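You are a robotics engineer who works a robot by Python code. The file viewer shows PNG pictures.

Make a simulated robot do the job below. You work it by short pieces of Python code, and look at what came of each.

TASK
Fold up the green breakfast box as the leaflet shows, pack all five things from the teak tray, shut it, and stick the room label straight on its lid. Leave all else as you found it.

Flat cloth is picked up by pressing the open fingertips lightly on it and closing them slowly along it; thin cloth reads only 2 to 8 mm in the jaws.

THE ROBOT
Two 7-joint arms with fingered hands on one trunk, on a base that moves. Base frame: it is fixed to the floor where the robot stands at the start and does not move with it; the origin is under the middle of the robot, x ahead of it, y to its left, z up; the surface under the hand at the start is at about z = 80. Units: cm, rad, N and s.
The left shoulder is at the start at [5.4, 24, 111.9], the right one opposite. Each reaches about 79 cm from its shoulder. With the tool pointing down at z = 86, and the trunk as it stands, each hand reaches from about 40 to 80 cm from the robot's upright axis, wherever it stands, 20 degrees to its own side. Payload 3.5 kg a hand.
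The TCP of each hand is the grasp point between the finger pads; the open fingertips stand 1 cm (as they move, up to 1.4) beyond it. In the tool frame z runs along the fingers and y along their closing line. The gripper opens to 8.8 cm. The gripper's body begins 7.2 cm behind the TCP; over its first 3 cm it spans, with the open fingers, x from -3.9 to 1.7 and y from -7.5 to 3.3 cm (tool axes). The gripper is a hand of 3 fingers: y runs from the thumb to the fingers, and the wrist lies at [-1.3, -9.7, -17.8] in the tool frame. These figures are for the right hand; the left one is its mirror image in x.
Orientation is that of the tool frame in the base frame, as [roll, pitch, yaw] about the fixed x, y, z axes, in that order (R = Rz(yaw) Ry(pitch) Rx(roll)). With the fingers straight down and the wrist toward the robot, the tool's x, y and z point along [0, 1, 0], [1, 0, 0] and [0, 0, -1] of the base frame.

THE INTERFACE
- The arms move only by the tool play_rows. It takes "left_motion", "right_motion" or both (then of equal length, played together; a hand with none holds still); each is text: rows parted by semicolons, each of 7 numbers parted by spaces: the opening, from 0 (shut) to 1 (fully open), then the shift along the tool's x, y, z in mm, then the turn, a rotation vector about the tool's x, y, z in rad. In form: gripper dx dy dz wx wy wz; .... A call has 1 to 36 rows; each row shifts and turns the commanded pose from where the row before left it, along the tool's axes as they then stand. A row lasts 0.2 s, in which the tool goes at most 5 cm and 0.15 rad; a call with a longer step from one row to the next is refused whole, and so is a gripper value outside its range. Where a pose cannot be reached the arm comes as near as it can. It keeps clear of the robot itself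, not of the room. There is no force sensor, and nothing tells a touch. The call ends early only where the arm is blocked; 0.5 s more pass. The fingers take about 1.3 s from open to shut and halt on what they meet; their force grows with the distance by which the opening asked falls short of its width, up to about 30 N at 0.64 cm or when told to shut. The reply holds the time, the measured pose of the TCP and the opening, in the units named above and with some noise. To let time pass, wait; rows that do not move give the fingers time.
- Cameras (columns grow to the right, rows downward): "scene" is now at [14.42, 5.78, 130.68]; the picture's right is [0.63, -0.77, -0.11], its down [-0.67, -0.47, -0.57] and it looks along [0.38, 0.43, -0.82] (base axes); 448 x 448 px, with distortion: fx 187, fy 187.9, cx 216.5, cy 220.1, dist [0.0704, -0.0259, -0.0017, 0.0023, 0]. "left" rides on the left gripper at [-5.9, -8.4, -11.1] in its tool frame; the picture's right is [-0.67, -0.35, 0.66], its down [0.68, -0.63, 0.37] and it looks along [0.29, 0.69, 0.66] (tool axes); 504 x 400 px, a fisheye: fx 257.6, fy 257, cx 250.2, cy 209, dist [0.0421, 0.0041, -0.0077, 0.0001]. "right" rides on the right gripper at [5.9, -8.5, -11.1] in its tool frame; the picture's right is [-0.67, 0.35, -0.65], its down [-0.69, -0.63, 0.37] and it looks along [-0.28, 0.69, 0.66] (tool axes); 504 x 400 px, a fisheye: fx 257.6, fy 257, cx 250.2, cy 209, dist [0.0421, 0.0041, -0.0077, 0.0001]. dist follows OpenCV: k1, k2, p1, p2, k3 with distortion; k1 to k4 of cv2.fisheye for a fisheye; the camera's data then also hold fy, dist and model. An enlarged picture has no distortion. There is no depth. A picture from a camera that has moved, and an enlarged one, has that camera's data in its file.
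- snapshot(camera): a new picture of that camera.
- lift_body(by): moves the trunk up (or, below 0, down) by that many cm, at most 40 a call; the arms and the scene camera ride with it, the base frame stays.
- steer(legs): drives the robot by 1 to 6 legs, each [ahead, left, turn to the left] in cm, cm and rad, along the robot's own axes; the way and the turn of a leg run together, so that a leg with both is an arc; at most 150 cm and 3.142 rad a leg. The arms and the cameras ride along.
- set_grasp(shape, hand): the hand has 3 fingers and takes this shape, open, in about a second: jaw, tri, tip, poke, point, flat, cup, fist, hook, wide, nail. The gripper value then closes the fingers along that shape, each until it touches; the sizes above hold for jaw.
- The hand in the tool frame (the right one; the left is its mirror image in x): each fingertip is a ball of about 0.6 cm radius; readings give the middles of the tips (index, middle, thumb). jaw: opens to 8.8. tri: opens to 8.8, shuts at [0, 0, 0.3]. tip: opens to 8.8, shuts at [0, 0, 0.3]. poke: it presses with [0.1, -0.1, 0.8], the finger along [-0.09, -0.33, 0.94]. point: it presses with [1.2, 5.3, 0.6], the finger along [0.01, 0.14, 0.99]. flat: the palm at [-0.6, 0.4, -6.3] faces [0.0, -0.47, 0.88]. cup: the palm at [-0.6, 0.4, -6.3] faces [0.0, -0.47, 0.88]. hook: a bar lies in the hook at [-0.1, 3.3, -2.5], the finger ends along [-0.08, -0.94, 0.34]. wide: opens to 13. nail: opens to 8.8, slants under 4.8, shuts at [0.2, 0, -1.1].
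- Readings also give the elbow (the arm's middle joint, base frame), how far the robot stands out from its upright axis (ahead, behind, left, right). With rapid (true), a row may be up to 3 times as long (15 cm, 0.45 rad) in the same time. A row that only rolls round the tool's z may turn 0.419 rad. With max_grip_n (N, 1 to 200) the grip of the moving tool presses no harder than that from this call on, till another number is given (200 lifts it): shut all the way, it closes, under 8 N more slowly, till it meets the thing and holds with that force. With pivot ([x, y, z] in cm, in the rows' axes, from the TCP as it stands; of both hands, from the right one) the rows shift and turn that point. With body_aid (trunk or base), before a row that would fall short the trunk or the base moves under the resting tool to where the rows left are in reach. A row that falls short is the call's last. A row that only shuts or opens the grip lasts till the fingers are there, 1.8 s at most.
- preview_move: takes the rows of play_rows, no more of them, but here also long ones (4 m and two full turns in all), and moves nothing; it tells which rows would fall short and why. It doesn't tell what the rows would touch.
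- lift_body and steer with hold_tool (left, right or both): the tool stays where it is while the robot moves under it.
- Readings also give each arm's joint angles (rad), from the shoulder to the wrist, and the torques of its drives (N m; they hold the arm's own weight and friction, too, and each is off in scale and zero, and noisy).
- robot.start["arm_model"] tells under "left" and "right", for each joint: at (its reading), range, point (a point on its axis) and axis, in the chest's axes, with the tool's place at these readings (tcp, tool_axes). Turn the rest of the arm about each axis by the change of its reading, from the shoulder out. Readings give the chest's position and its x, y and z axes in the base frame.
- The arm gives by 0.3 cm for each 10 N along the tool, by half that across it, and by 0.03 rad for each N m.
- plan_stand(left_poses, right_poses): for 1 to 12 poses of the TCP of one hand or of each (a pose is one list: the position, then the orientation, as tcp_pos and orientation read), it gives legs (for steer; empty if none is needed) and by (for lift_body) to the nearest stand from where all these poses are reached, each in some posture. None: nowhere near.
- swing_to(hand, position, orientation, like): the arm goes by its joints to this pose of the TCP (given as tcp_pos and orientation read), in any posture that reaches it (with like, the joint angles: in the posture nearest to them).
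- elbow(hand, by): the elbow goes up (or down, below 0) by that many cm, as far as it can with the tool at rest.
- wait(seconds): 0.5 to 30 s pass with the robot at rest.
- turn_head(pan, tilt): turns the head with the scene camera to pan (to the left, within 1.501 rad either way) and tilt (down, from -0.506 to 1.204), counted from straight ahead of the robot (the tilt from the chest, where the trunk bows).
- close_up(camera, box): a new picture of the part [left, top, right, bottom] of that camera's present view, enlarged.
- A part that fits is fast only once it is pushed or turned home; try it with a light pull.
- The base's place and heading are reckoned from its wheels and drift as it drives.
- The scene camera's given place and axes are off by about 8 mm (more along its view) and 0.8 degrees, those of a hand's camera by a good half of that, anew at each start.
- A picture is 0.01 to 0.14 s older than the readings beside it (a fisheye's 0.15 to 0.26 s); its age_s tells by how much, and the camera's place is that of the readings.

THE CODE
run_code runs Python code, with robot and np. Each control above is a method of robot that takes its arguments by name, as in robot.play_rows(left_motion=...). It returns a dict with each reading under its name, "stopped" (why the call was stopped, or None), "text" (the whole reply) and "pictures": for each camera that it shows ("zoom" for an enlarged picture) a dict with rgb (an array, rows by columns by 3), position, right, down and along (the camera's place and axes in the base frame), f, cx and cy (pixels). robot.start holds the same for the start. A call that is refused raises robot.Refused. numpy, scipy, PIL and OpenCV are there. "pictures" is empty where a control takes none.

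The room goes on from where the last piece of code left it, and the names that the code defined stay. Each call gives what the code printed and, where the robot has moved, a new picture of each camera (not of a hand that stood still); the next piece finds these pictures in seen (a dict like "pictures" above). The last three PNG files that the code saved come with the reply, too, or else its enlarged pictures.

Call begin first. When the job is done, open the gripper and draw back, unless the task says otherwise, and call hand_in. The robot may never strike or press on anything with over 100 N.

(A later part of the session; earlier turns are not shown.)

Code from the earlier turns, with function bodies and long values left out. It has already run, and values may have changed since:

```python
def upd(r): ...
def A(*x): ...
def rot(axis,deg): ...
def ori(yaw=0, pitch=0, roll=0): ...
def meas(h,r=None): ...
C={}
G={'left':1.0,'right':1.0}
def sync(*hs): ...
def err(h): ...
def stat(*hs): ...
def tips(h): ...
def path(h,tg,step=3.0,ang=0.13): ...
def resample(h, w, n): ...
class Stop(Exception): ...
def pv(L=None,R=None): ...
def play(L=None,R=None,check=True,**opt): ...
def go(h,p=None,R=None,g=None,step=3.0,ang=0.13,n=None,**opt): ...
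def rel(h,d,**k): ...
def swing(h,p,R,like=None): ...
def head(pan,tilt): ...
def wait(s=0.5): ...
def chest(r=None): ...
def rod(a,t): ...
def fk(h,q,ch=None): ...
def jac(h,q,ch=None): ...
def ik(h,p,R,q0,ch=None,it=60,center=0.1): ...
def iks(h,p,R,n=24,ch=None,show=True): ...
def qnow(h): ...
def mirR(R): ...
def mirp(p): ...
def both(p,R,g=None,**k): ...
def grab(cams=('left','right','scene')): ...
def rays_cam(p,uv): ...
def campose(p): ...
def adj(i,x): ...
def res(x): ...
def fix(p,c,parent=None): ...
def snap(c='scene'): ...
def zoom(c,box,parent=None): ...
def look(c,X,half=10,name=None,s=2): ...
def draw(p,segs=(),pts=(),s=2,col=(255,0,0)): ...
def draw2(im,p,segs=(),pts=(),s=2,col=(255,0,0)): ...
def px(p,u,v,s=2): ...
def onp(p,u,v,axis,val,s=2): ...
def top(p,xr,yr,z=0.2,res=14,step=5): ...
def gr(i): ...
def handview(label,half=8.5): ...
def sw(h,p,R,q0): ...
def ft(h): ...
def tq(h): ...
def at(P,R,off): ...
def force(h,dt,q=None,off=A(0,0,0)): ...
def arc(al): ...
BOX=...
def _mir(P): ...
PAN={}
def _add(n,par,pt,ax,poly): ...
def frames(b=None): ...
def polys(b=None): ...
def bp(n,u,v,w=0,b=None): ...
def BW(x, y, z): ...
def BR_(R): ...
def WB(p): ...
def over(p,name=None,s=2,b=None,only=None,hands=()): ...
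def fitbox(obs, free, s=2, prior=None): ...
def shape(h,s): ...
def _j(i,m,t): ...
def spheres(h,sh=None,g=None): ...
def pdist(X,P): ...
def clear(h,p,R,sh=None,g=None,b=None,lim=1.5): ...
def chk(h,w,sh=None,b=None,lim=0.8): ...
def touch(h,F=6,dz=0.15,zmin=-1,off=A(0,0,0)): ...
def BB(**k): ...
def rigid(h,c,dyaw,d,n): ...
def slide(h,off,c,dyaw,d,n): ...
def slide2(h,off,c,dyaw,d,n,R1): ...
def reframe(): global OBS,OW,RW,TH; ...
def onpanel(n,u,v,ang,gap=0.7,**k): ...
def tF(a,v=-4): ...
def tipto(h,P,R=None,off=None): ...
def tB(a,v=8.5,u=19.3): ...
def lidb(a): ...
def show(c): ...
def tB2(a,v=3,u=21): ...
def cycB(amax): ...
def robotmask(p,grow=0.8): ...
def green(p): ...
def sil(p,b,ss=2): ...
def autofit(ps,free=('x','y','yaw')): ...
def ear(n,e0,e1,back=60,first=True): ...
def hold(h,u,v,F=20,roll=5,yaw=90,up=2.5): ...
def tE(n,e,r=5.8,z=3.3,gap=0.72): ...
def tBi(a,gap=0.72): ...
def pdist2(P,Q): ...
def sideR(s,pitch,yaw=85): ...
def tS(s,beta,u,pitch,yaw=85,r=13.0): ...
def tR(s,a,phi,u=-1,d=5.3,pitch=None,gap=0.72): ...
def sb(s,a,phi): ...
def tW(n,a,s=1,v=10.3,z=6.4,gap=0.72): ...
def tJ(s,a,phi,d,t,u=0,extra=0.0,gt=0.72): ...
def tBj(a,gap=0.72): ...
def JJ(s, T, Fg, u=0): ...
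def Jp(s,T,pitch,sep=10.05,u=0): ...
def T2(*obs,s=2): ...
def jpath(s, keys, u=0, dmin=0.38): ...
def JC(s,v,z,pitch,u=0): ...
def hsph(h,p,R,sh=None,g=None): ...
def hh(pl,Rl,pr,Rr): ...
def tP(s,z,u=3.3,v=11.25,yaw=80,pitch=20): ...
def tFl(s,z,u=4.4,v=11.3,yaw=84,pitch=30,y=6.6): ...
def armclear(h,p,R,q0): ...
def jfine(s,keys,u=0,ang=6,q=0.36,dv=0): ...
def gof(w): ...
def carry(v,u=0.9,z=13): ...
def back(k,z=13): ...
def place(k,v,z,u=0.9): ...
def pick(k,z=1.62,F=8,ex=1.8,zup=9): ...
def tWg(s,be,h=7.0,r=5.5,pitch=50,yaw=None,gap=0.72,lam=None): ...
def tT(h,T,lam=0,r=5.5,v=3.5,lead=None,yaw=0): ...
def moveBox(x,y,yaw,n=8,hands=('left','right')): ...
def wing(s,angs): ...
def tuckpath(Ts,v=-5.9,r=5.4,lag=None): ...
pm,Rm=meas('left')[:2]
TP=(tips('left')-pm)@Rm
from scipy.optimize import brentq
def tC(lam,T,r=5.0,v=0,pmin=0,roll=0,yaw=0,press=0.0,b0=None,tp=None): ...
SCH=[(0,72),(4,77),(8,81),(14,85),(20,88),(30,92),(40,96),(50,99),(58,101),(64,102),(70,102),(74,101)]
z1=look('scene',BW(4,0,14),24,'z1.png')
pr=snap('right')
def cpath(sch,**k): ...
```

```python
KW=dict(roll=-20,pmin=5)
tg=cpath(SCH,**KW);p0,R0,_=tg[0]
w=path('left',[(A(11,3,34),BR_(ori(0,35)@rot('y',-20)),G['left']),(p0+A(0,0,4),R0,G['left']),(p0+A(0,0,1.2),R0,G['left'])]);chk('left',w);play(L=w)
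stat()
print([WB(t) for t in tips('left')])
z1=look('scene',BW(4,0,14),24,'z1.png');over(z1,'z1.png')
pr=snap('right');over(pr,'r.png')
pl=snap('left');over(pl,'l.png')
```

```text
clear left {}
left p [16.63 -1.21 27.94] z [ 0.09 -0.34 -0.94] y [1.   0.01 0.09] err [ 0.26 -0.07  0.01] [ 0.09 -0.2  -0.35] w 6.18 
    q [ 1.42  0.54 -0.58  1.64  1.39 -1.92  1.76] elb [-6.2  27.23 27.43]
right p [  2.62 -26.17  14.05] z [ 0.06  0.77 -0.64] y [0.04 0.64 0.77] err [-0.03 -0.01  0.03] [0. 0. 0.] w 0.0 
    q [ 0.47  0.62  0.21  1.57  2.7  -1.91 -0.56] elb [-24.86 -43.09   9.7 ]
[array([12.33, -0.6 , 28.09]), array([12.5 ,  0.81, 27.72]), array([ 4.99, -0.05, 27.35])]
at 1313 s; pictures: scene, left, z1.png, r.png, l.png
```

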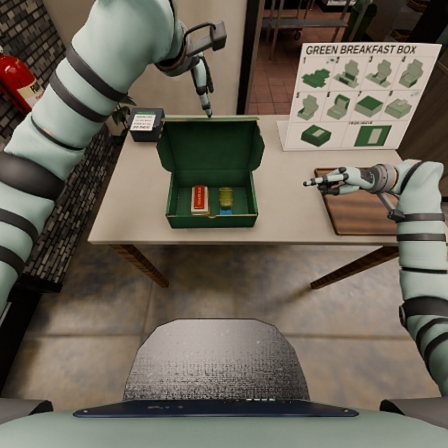

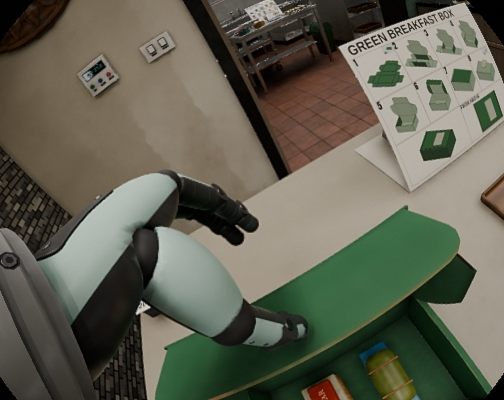

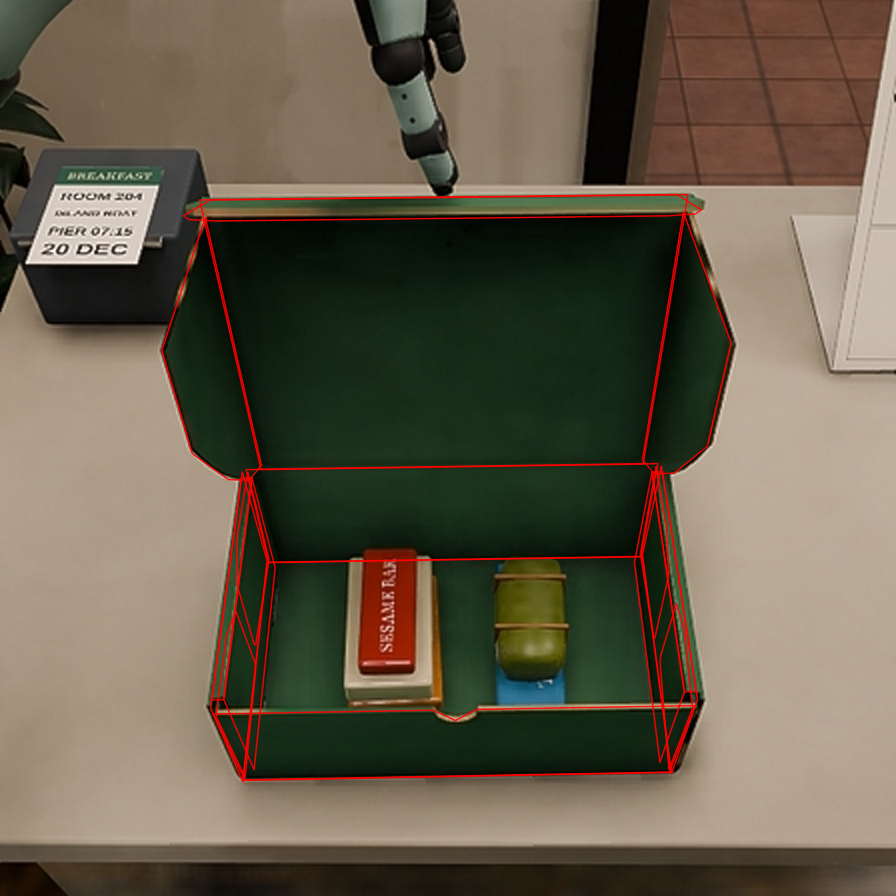

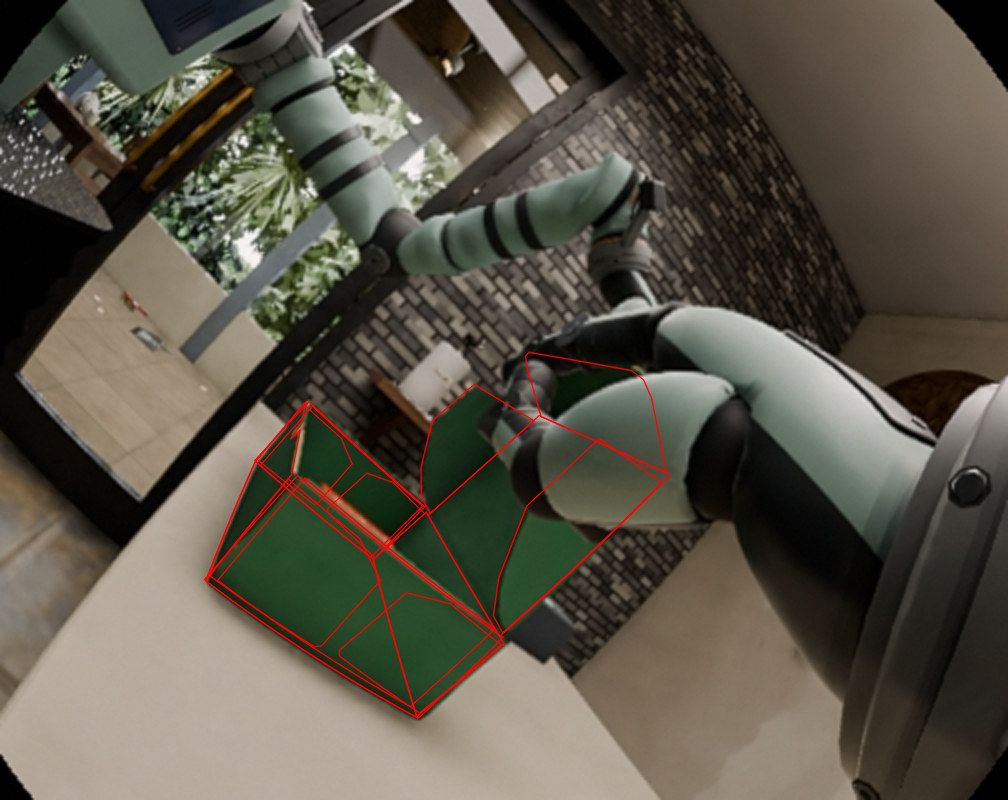

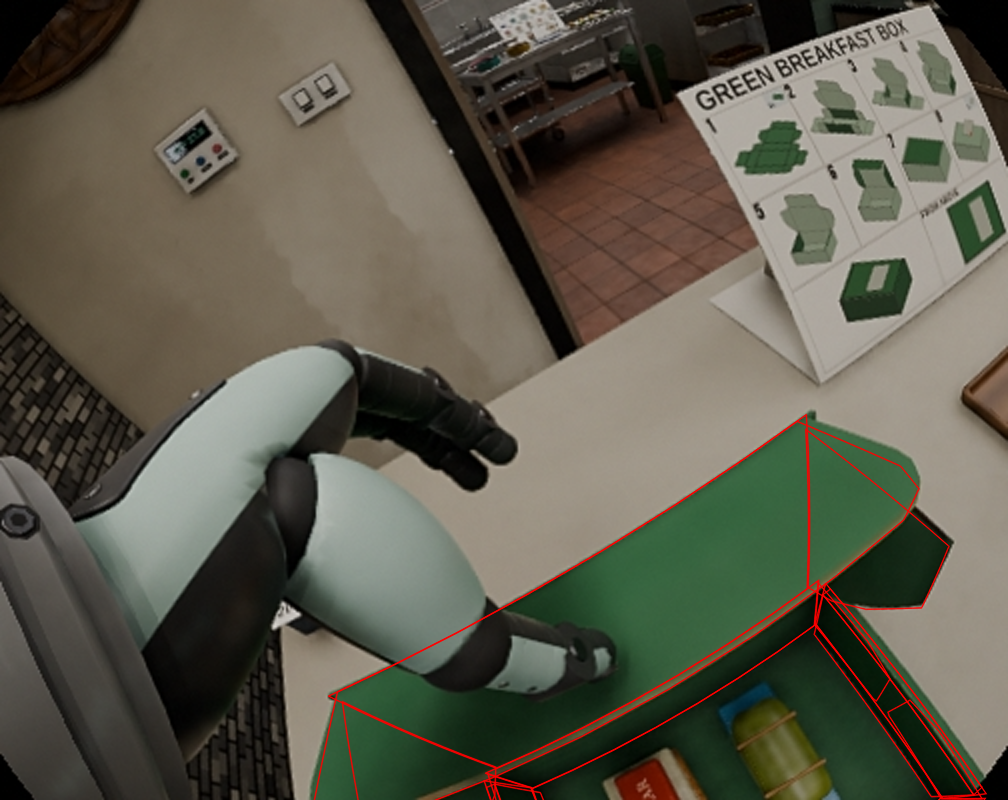

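```python
def sched(a,b,step=2.5):
    ls=list(np.arange(a,b,step))+[b]
    return [(l,np.interp(l,*zip(*SCH))) for l in ls]
def closeto(a,b,step=2.5,off=A(0,0,0),**k):
    kk=dict(KW);kk.update(k)
    play(L=path('left',[(p+off,R,g,1) for p,R,g in cpath(sched(a,b,step),**kk)]))
def obs(free=('LID','T'),both=True):
    global z1,pr,pl
    z1=look('scene',BW(2,0,11),20,'z1.png');pr=snap('right');pl=snap('left')
    if free: autofit([z1,pl,pr],free=free)
    over(z1,'z1.png');over(pr,'r.png');over(pl,'l.png');stat()
closeto(0,20,2)
BOX.update(LID=19,T=87)
obs()
```

```text
fit {'LID': 19.9, 'T': 89.9}
left p [10.64 -1.27 22.7 ] z [ 0.09 -0.34 -0.94] y [1.   0.01 0.09] err [ 0.01 -0.04 -0.08] [ 0.15 -0.04 -0.07] w 6.23 
    q [ 1.28  0.59 -0.65  1.92  1.36 -1.98  1.96] elb [-7.72 29.64 23.89]
right p [  2.62 -26.15  14.05] z [ 0.06  0.77 -0.64] y [0.04 0.64 0.77] err [-0.03  0.01  0.03] [0. 0. 0.] w 0.0 
    q [ 0.47  0.62  0.21  1.57  2.7  -1.92 -0.56] elb [-24.86 -43.09   9.7 ]
at 1316 s; pictures: scene, left, z1.png, r.png, l.png
```

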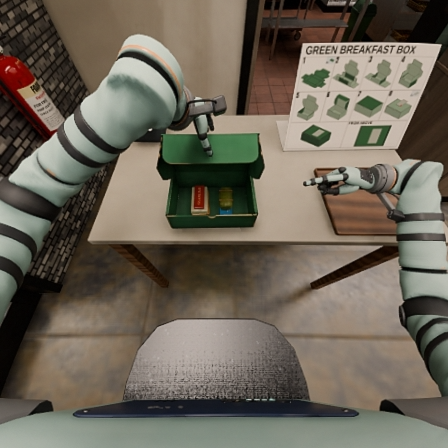

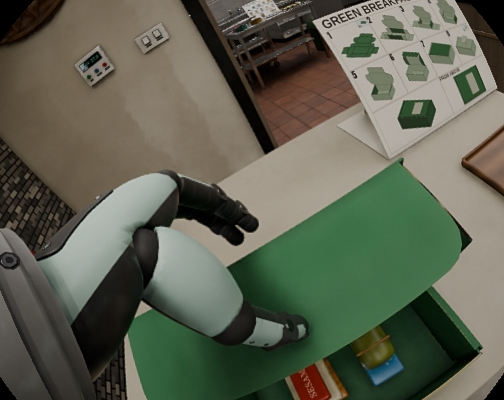

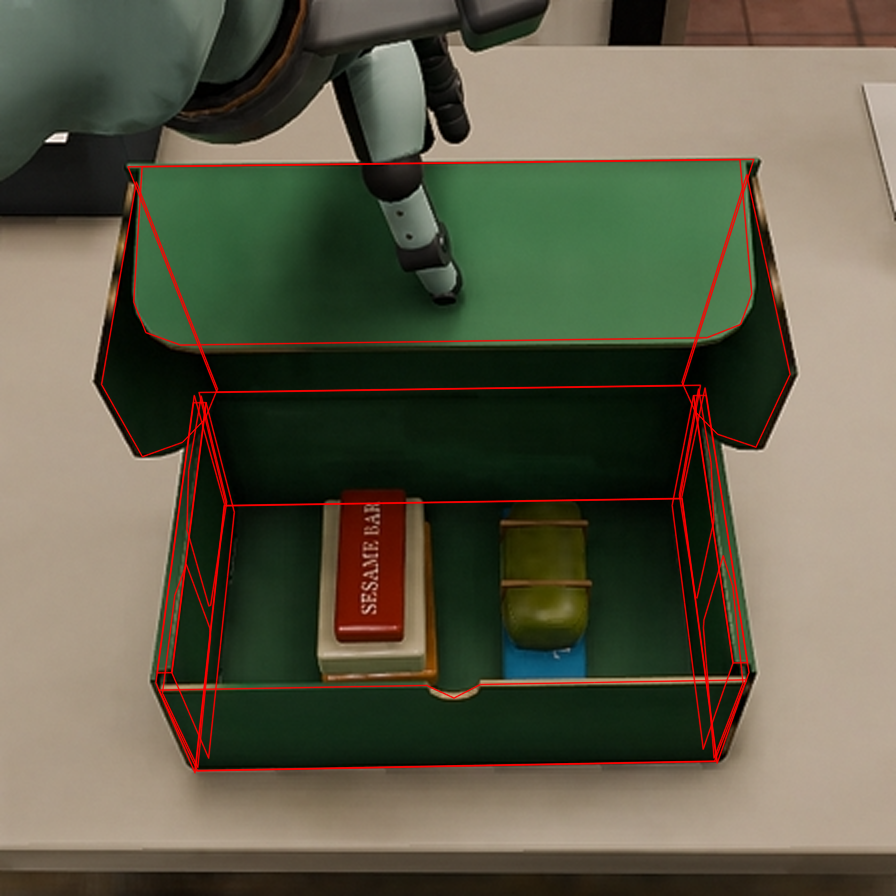

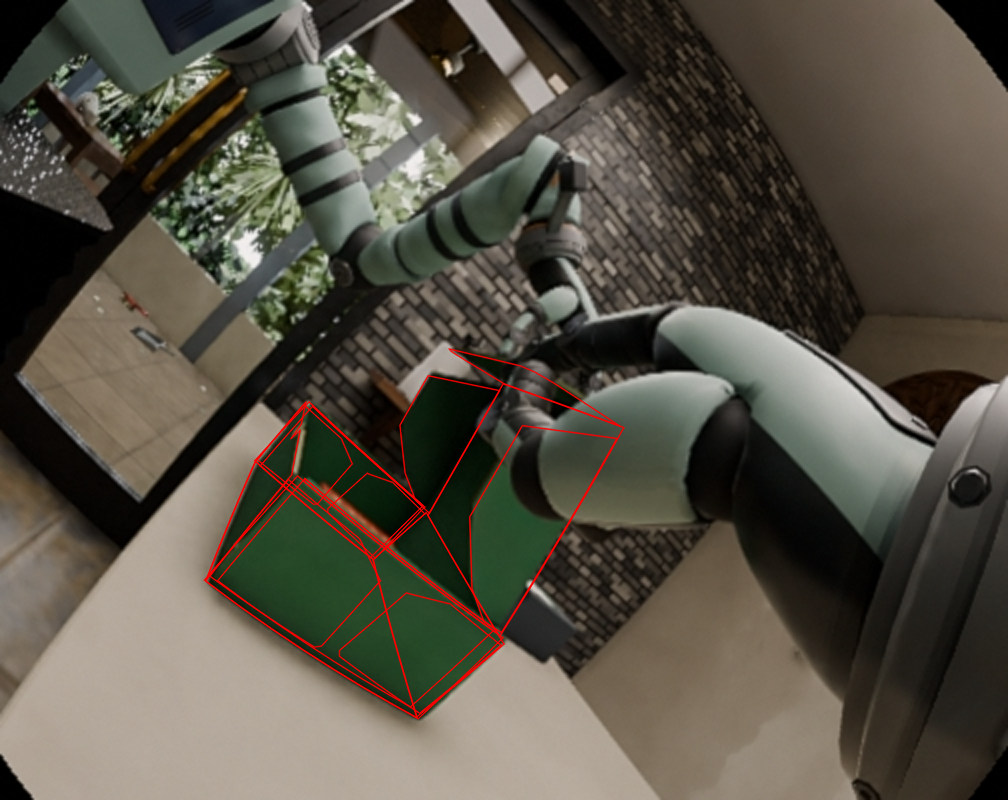

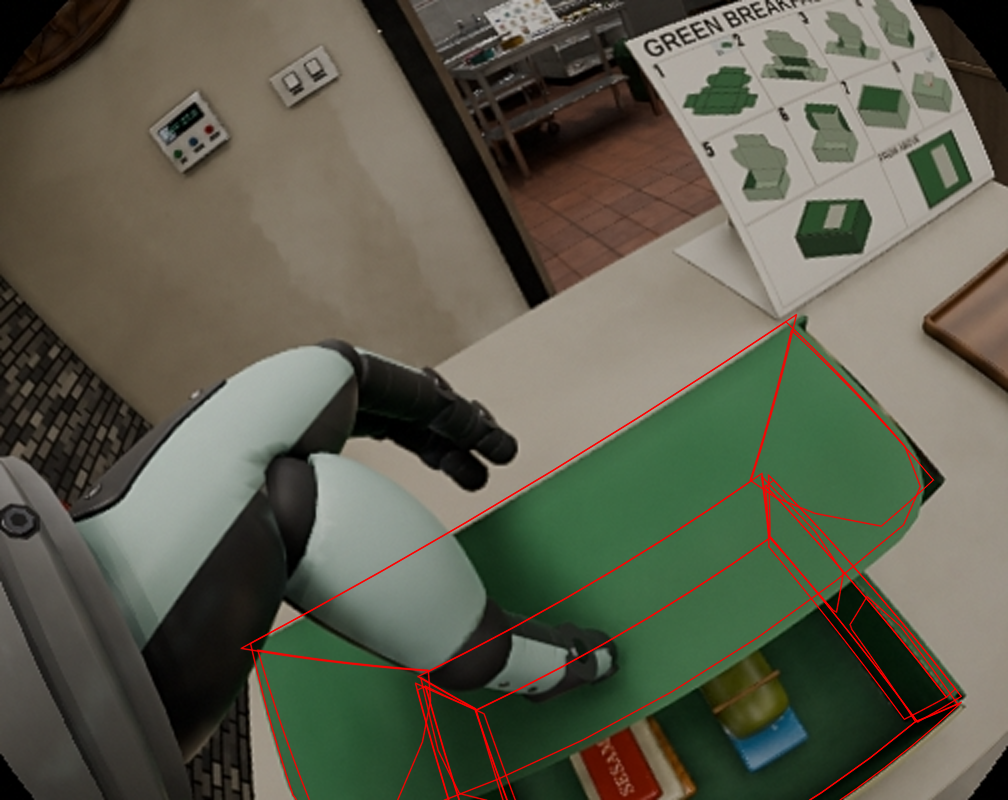

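```python
a=look('scene',BW(5,11.7,8.5),5,'a.png');b=look('scene',BW(5,-11.7,8.5),5,'b.png');c=look('right',BW(5,-11.7,8.5),5,'c.png')
print(PAN['WL'] if 'WL' in PAN else PAN.keys())
```

```text
('LID', array([ 0. , 11.1,  0. ]), array([1., 0., 0.]), array([[15.83, 11.1 ,  0.  ],
       [16.33, 13.  ,  0.  ],
       [18.33, 15.3 ,  0.  ],
       [22.33, 18.1 ,  0.  ],
       [28.03, 18.1 ,  0.  ],
       [30.33, 11.1 ,  0.  ]]))
at 1316 s; pictures: a.png, b.png, c.png
```

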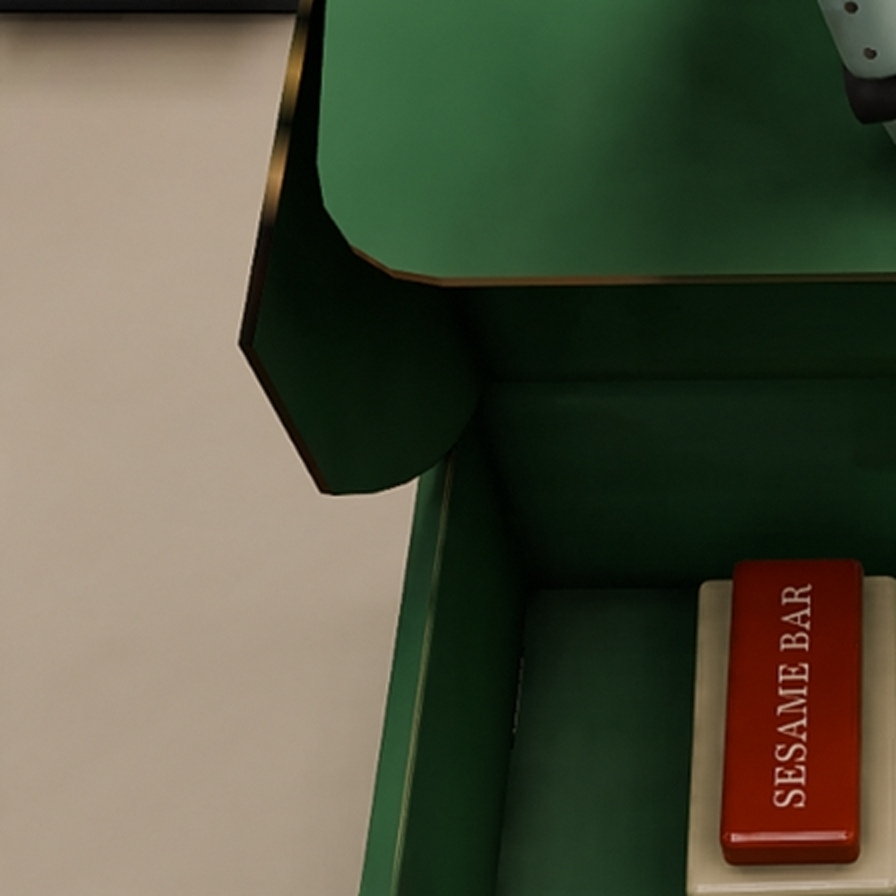

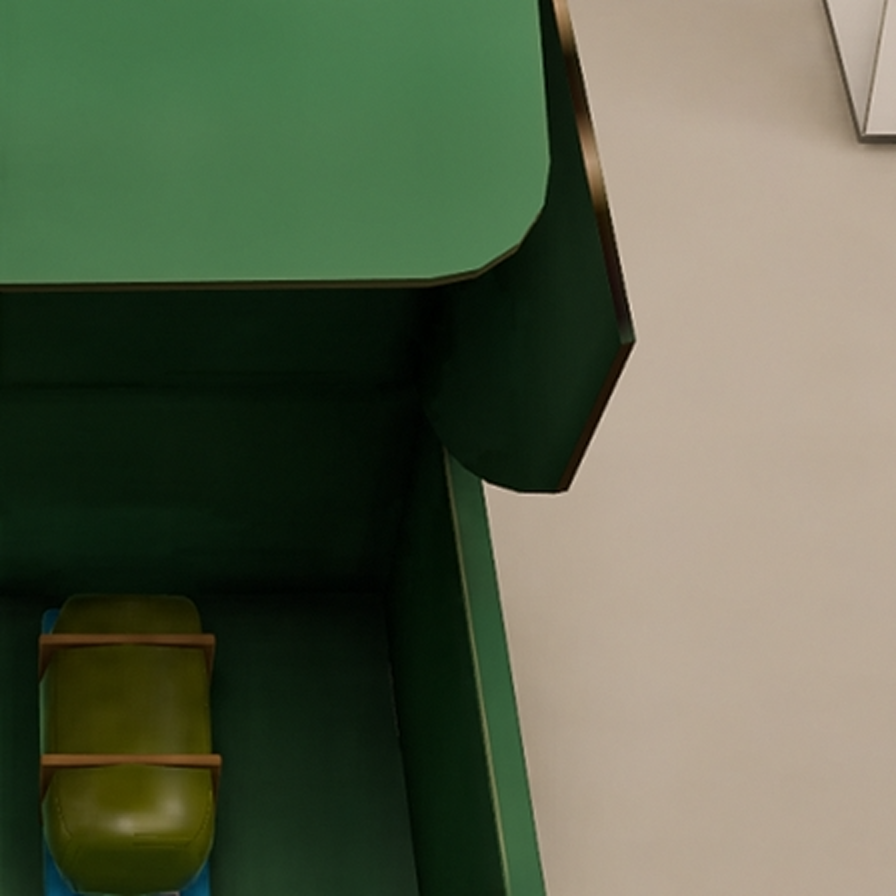

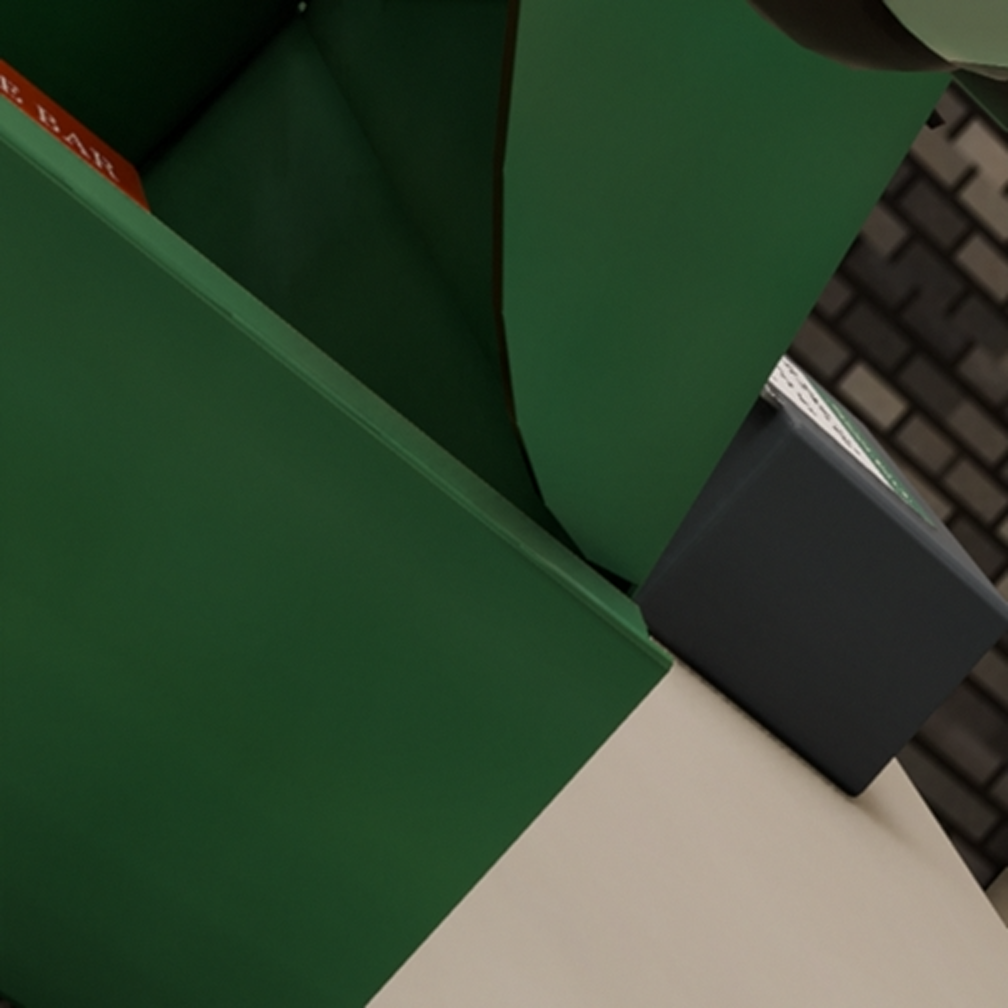

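```python
closeto(21,30,1.5)
BOX.update(LID=30,T=92)
z1=look('scene',BW(2,0,11),20,'z1.png');pr=snap('right');pl=snap('left')
autofit([z1,pl,pr],free=('LID','T'));autofit([z1],free=('WL','WR'));stat()
a=look('scene',BW(5,11.7,8.5),5,'a.png');c=look('right',BW(5,-11.7,8.5),5,'c.png');over(z1,'z1.png')
```

```text
fit {'LID': 23.75, 'T': 93.13}
fit {'WL': 80.43, 'WR': 76.82}
left p [ 8.67 -1.22 20.61] z [ 0.09 -0.34 -0.94] y [1.   0.01 0.09] err [ 0.13  0.03 -0.01] [ 0.26 -0.21 -0.12] w 6.0 
    q [ 1.22  0.6  -0.68  2.02  1.33 -2.    2.02] elb [-8.15 30.03 22.31]
right p [  2.63 -26.17  14.04] z [ 0.06  0.77 -0.64] y [0.04 0.64 0.77] err [-0.01 -0.01  0.02] [0. 0. 0.] w 0.0 
    q [ 0.47  0.62  0.21  1.57  2.7  -1.92 -0.56] elb [-24.86 -43.09   9.7 ]
at 1317 s; pictures: scene, left, a.png, c.png, z1.png
```

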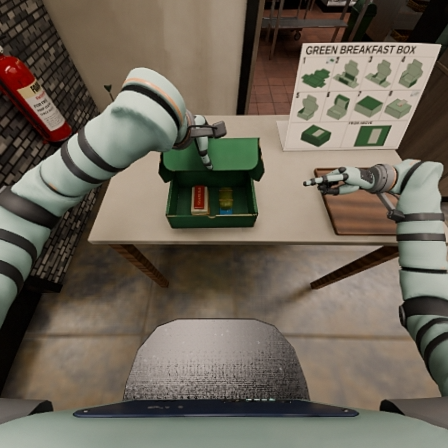

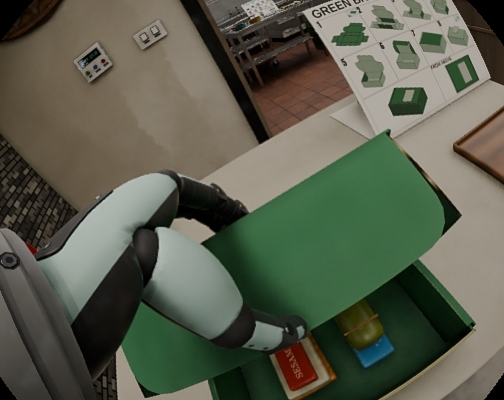

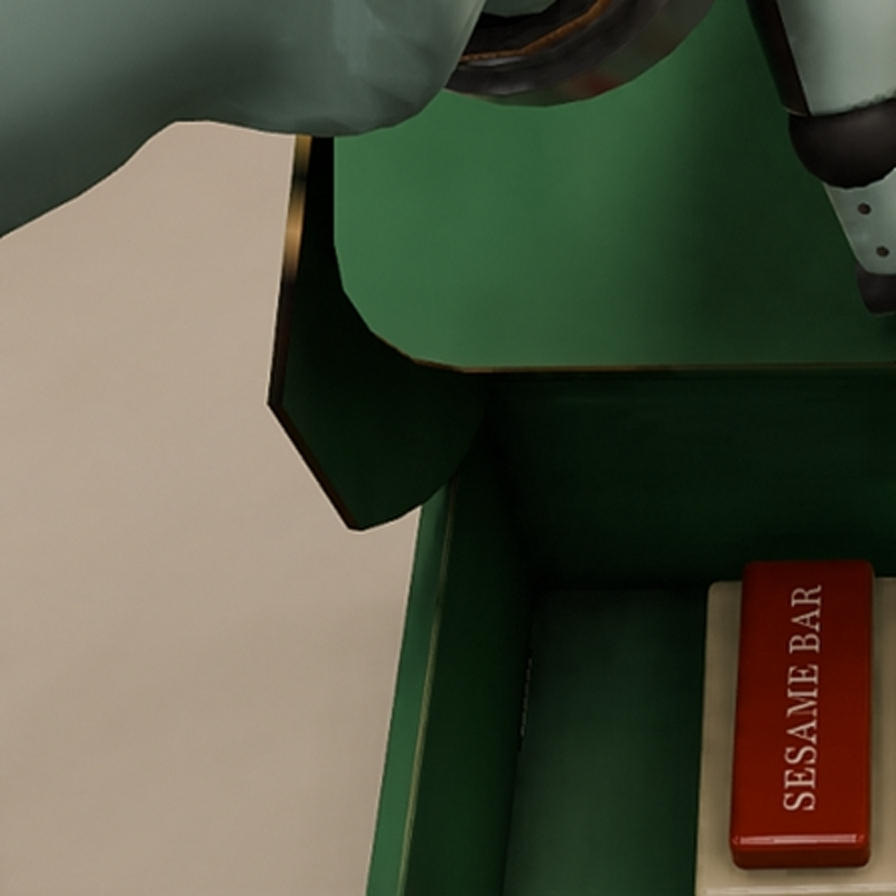

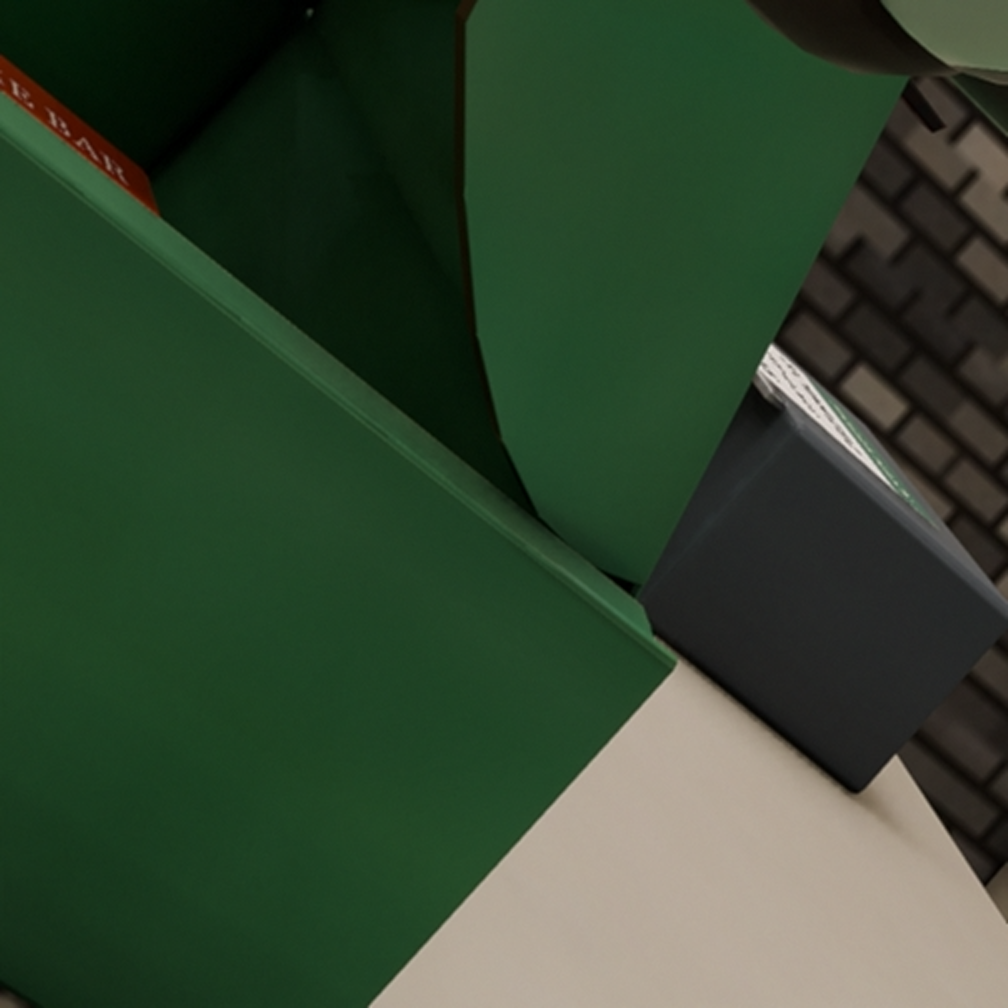

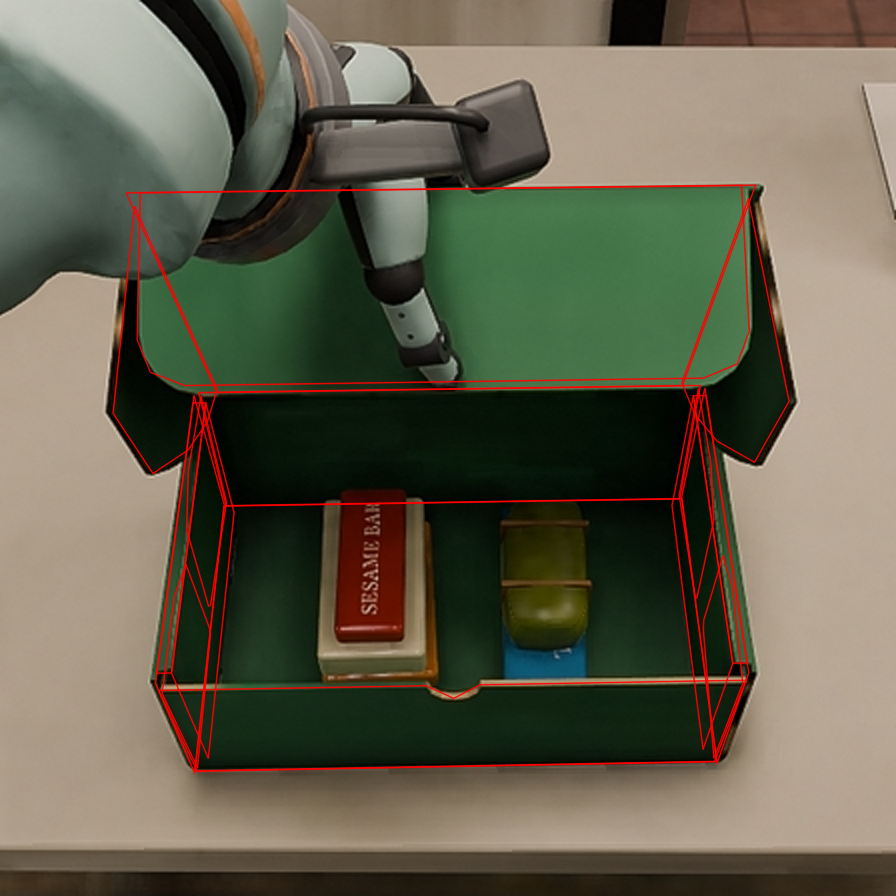

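```python
BOX.update(LID=24.5,T=93)
def wingl(s,angs,lam,h=8.0,r=5.5):
    hd='left' if s>0 else 'right'
    return [tWg(s,a,h=h,r=r,lam=lam)+(1,) for a in angs]
tg=wingl(-1,[55,65,72],24.5)
w=path('right',[(tg[0][0]+A(0,-2,0),tg[0][1],1)]+[t[:3] for t in tg]);chk('right',w,lim=0.3);play(R=w)
e0=err('left')[0];l0=tq('left')
play(R=path('right',wingl(-1,[76,80,84,87],24.5)))
z1=look('scene',BW(2,0,11),20,'z1.png');pr=snap('right');pl=snap('left')
BOX['WR']=86
autofit([z1,pl,pr],free=('LID','T'));autofit([z1],free=('WL','WR'));stat();print(force('left',tq('left')-l0))
c=look('right',BW(5,-11.7,8.5),5,'c.png');over(z1,'z1.png');over(pl,'l.png')
```

```text
clear right {}
fit {'LID': 24.62, 'T': 96.21}
fit {'WL': 80.94, 'WR': 87.61}
left p [ 8.67 -1.2  20.56] z [ 0.09 -0.34 -0.94] y [1.   0.01 0.09] err [ 0.13  0.06 -0.06] [ 0.15 -0.15 -0.26] w 6.08 
    q [ 1.22  0.6  -0.68  2.02  1.33 -2.    2.02] elb [-8.46 30.41 22.48]
right p [  9.64 -16.84   9.14] z [ 0.05  0.76 -0.64] y [0.05 0.64 0.77] err [ 0.03  0.14 -0.1 ] [ 0.06  0.05 -0.03] w 8.06 
    q [ 0.67  0.41  0.09  1.31  2.43 -1.82 -0.74] elb [-19.08 -36.03   8.79]
[ 0.57 -0.2   2.15]
at 1321 s; pictures: scene, right, c.png, z1.png, l.png
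```

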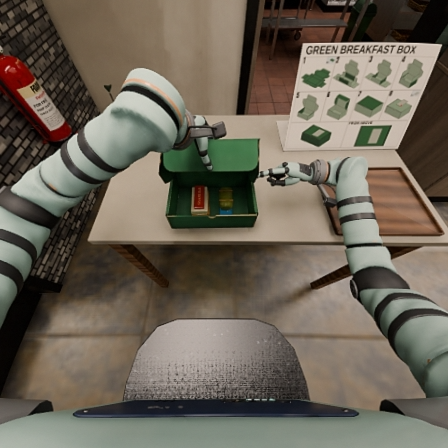

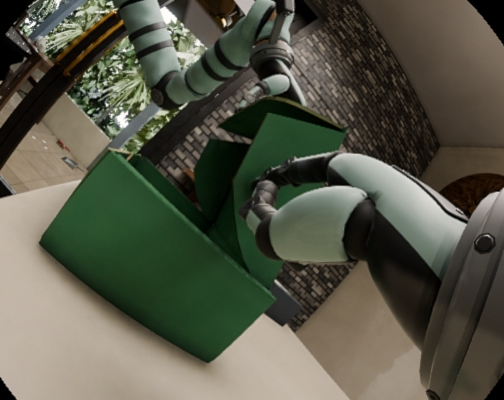

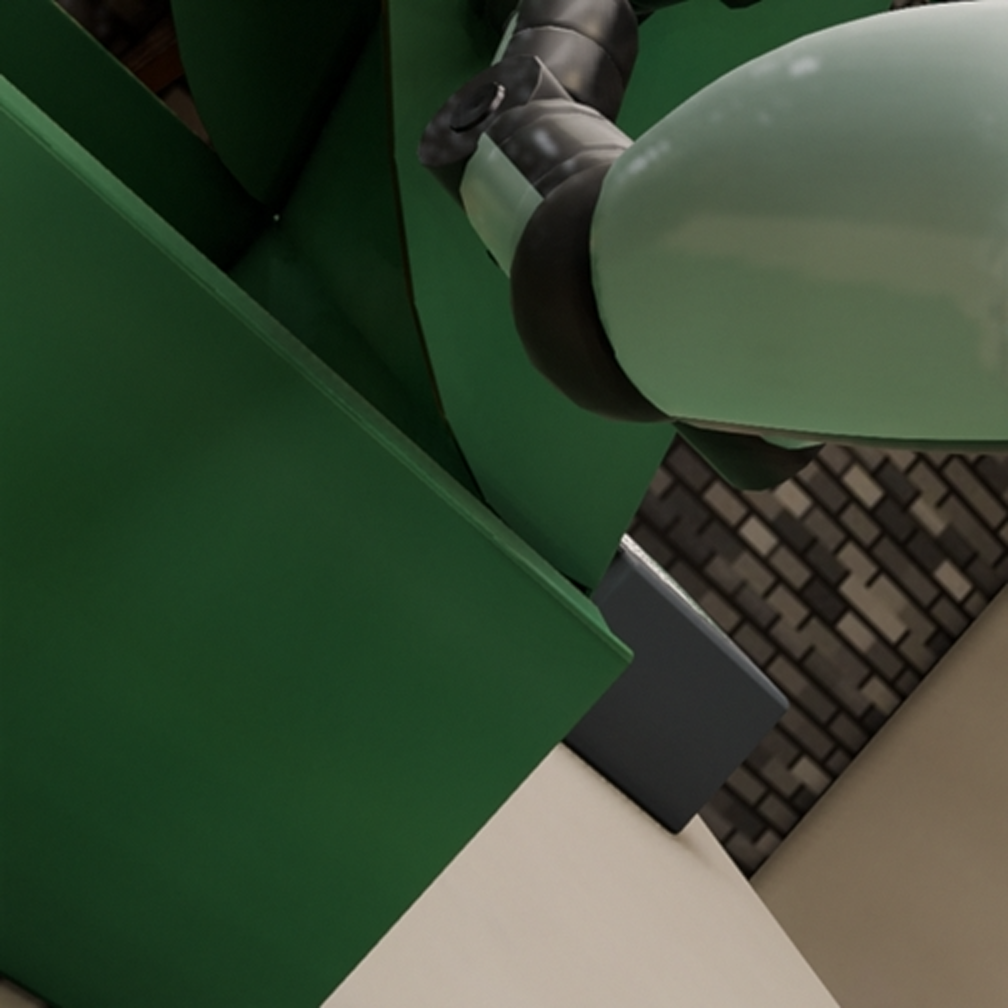

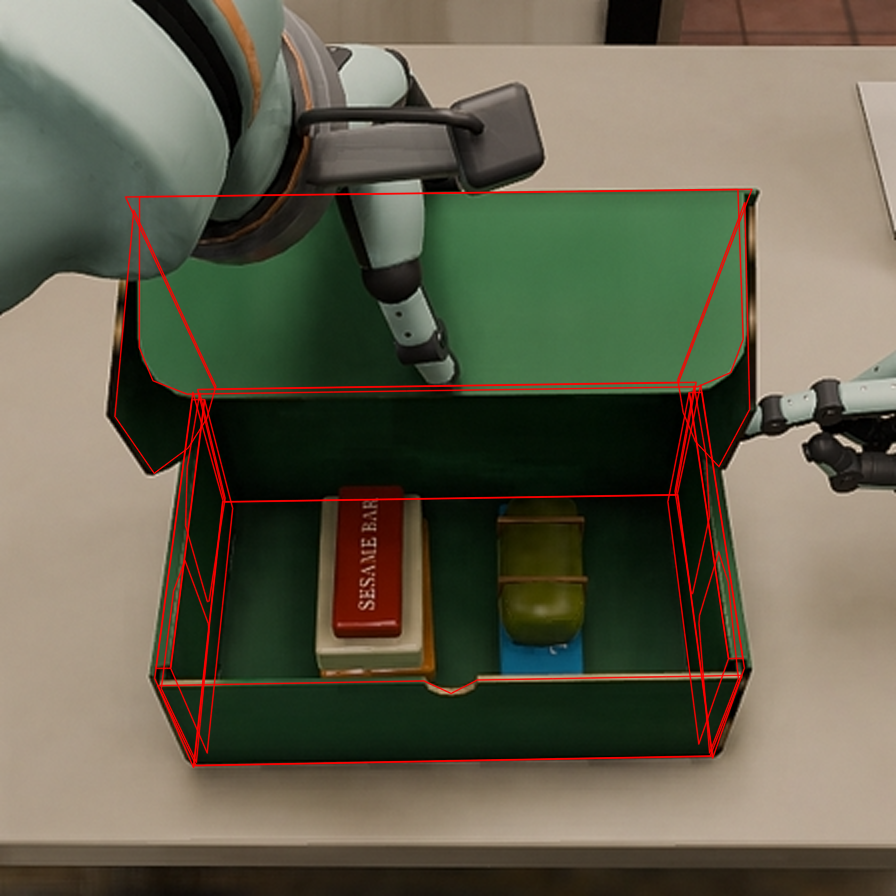

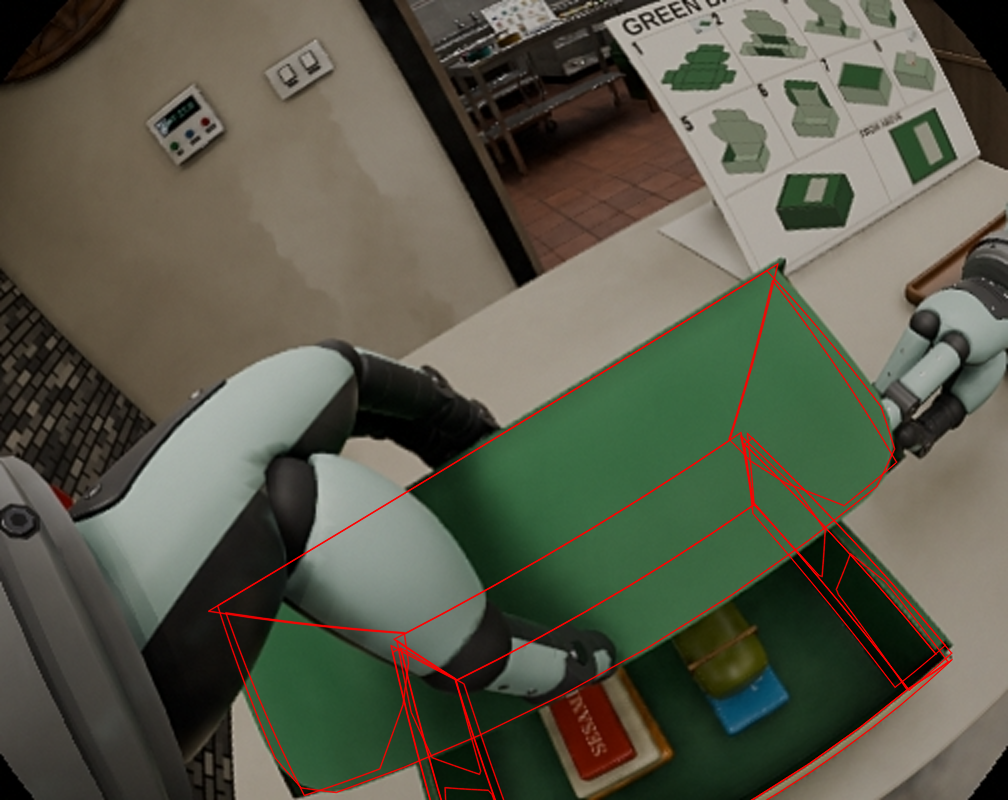

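```python
def implied(ts):
    H=WB(bp('LID',15.53,0,0));out=[]
    lams=[]
    for t in ts[:2]:
        d=WB(t)-H; r=np.hypot(d[0],d[2]); phi=np.degrees(np.arctan2(-d[0],d[2])+np.arcsin(0.75/r)); lams.append((phi+90-BOX['B'],r))
    return max(lams)
def thumbT(t,lam):
    K=WB(bp('LID',31.13,0,0,BB(LID=lam)));d=WB(t)-K;r=np.hypot(d[0],d[2])
    a=np.degrees(np.arctan2(-d[0],d[2])%(2*np.pi)+np.arcsin(0.75/r));return a-(lam+BOX['B']-90),np.sqrt(r*r-0.56)
ts=tips('left');print(implied(ts),thumbT(ts[2],24.6),thumbT(ts[2],25.5))
for lam,T in sched(30,74,4):
    p,R,_=cpath([(lam,T)],**KW)[0];tt=[p+R@t for t in TP];l,r=implied(tt);print(lam,round(T),'->',round(l,1),round(r,1),np.round(thumbT(tt[2],l),1))
```

```text
(np.float64(25.95755000712603), np.float64(13.317330048127596)) (np.float64(97.60667963651007), np.float64(6.470685881767982)) (np.float64(96.98763834519264), np.float64(6.223958009537937))
30 92 -> 26.5 13.4 [95.   6.2]
34 94 -> 31.0 12.8 [95.9  6. ]
38 95 -> 35.6 12.2 [96.8  5.7]
42 97 -> 40.7 11.6 [97.4  5.3]
46 98 -> 46.0 11.1 [97.8  5. ]
50 99 -> 50.0 11.0 [99.  5.]
54 100 -> 54.0 10.9 [100.   5.]
58 101 -> 58.0 10.9 [101.   5.]
62 102 -> 62.0 10.8 [101.7   5. ]
66 102 -> 66.0 10.8 [102.   5.]
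70 102 -> 70.0 10.8 [102.   5.]
74 101 -> 74.0 10.9 [101.   5.]
at 1321 s; pictures: none, as the robot has not moved
```

```python
def both(a,b,step=1.5,be=87):
    L=[];Rr=[]
    for lam,T in sched(a,b,step):
        p,R,g=cpath([(lam,T)],**KW)[0];l,_=implied([p+R@t for t in TP]);L.append((p,R,g,1))
        Rr+=wingl(-1,[be],l-1)
    wl,wr=path('left',L),path('right',Rr)
    print(clear('right',*Rr[-1][:2],'point',1,BB(LID=l-1,WR=be)))
    play(L=wl,R=wr);return l
l=both(31,38)
BOX.update(LID=l-1,T=97,WL=84)
z1=look('scene',BW(2,0,11),20,'z1.png');pr=snap('right');pl=snap('left')
autofit([z1,pl,pr],free=('LID','T'));autofit([z1],free=('WL','WR'));stat();print(force('left',tq('left')-l0))
a=look('scene',BW(3,11.7,8.5),6,'a.png');over(z1,'z1.png');over(pr,'r.png')
```

```text
{'WR:idx': 0.0}
fit {'LID': 34.76, 'T': 99.74}
fit {'WL': 85.03, 'WR': 86.98}
left p [ 7.48 -1.16 18.92] z [ 0.1  -0.34 -0.94] y [1.   0.01 0.1 ] err [0.28 0.12 0.19] [ 0.14 -0.64 -0.2 ] w 5.1 
    q [ 1.18  0.6  -0.7   2.07  1.29 -2.    2.05] elb [-8.98 30.76 21.06]
right p [  8.77 -16.97   7.69] z [ 0.05  0.76 -0.64] y [0.05 0.64 0.77] err [ 0.03  0.03 -0.08] [ 0.06  0.05 -0.03] w 8.06 
    q [ 0.63  0.4   0.09  1.32  2.43 -1.83 -0.76] elb [-20.18 -35.94   8.12]
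[ 1.14 -1.16 -1.14]
at 1322 s; pictures: scene, right, left, a.png, z1.png, r.png
```

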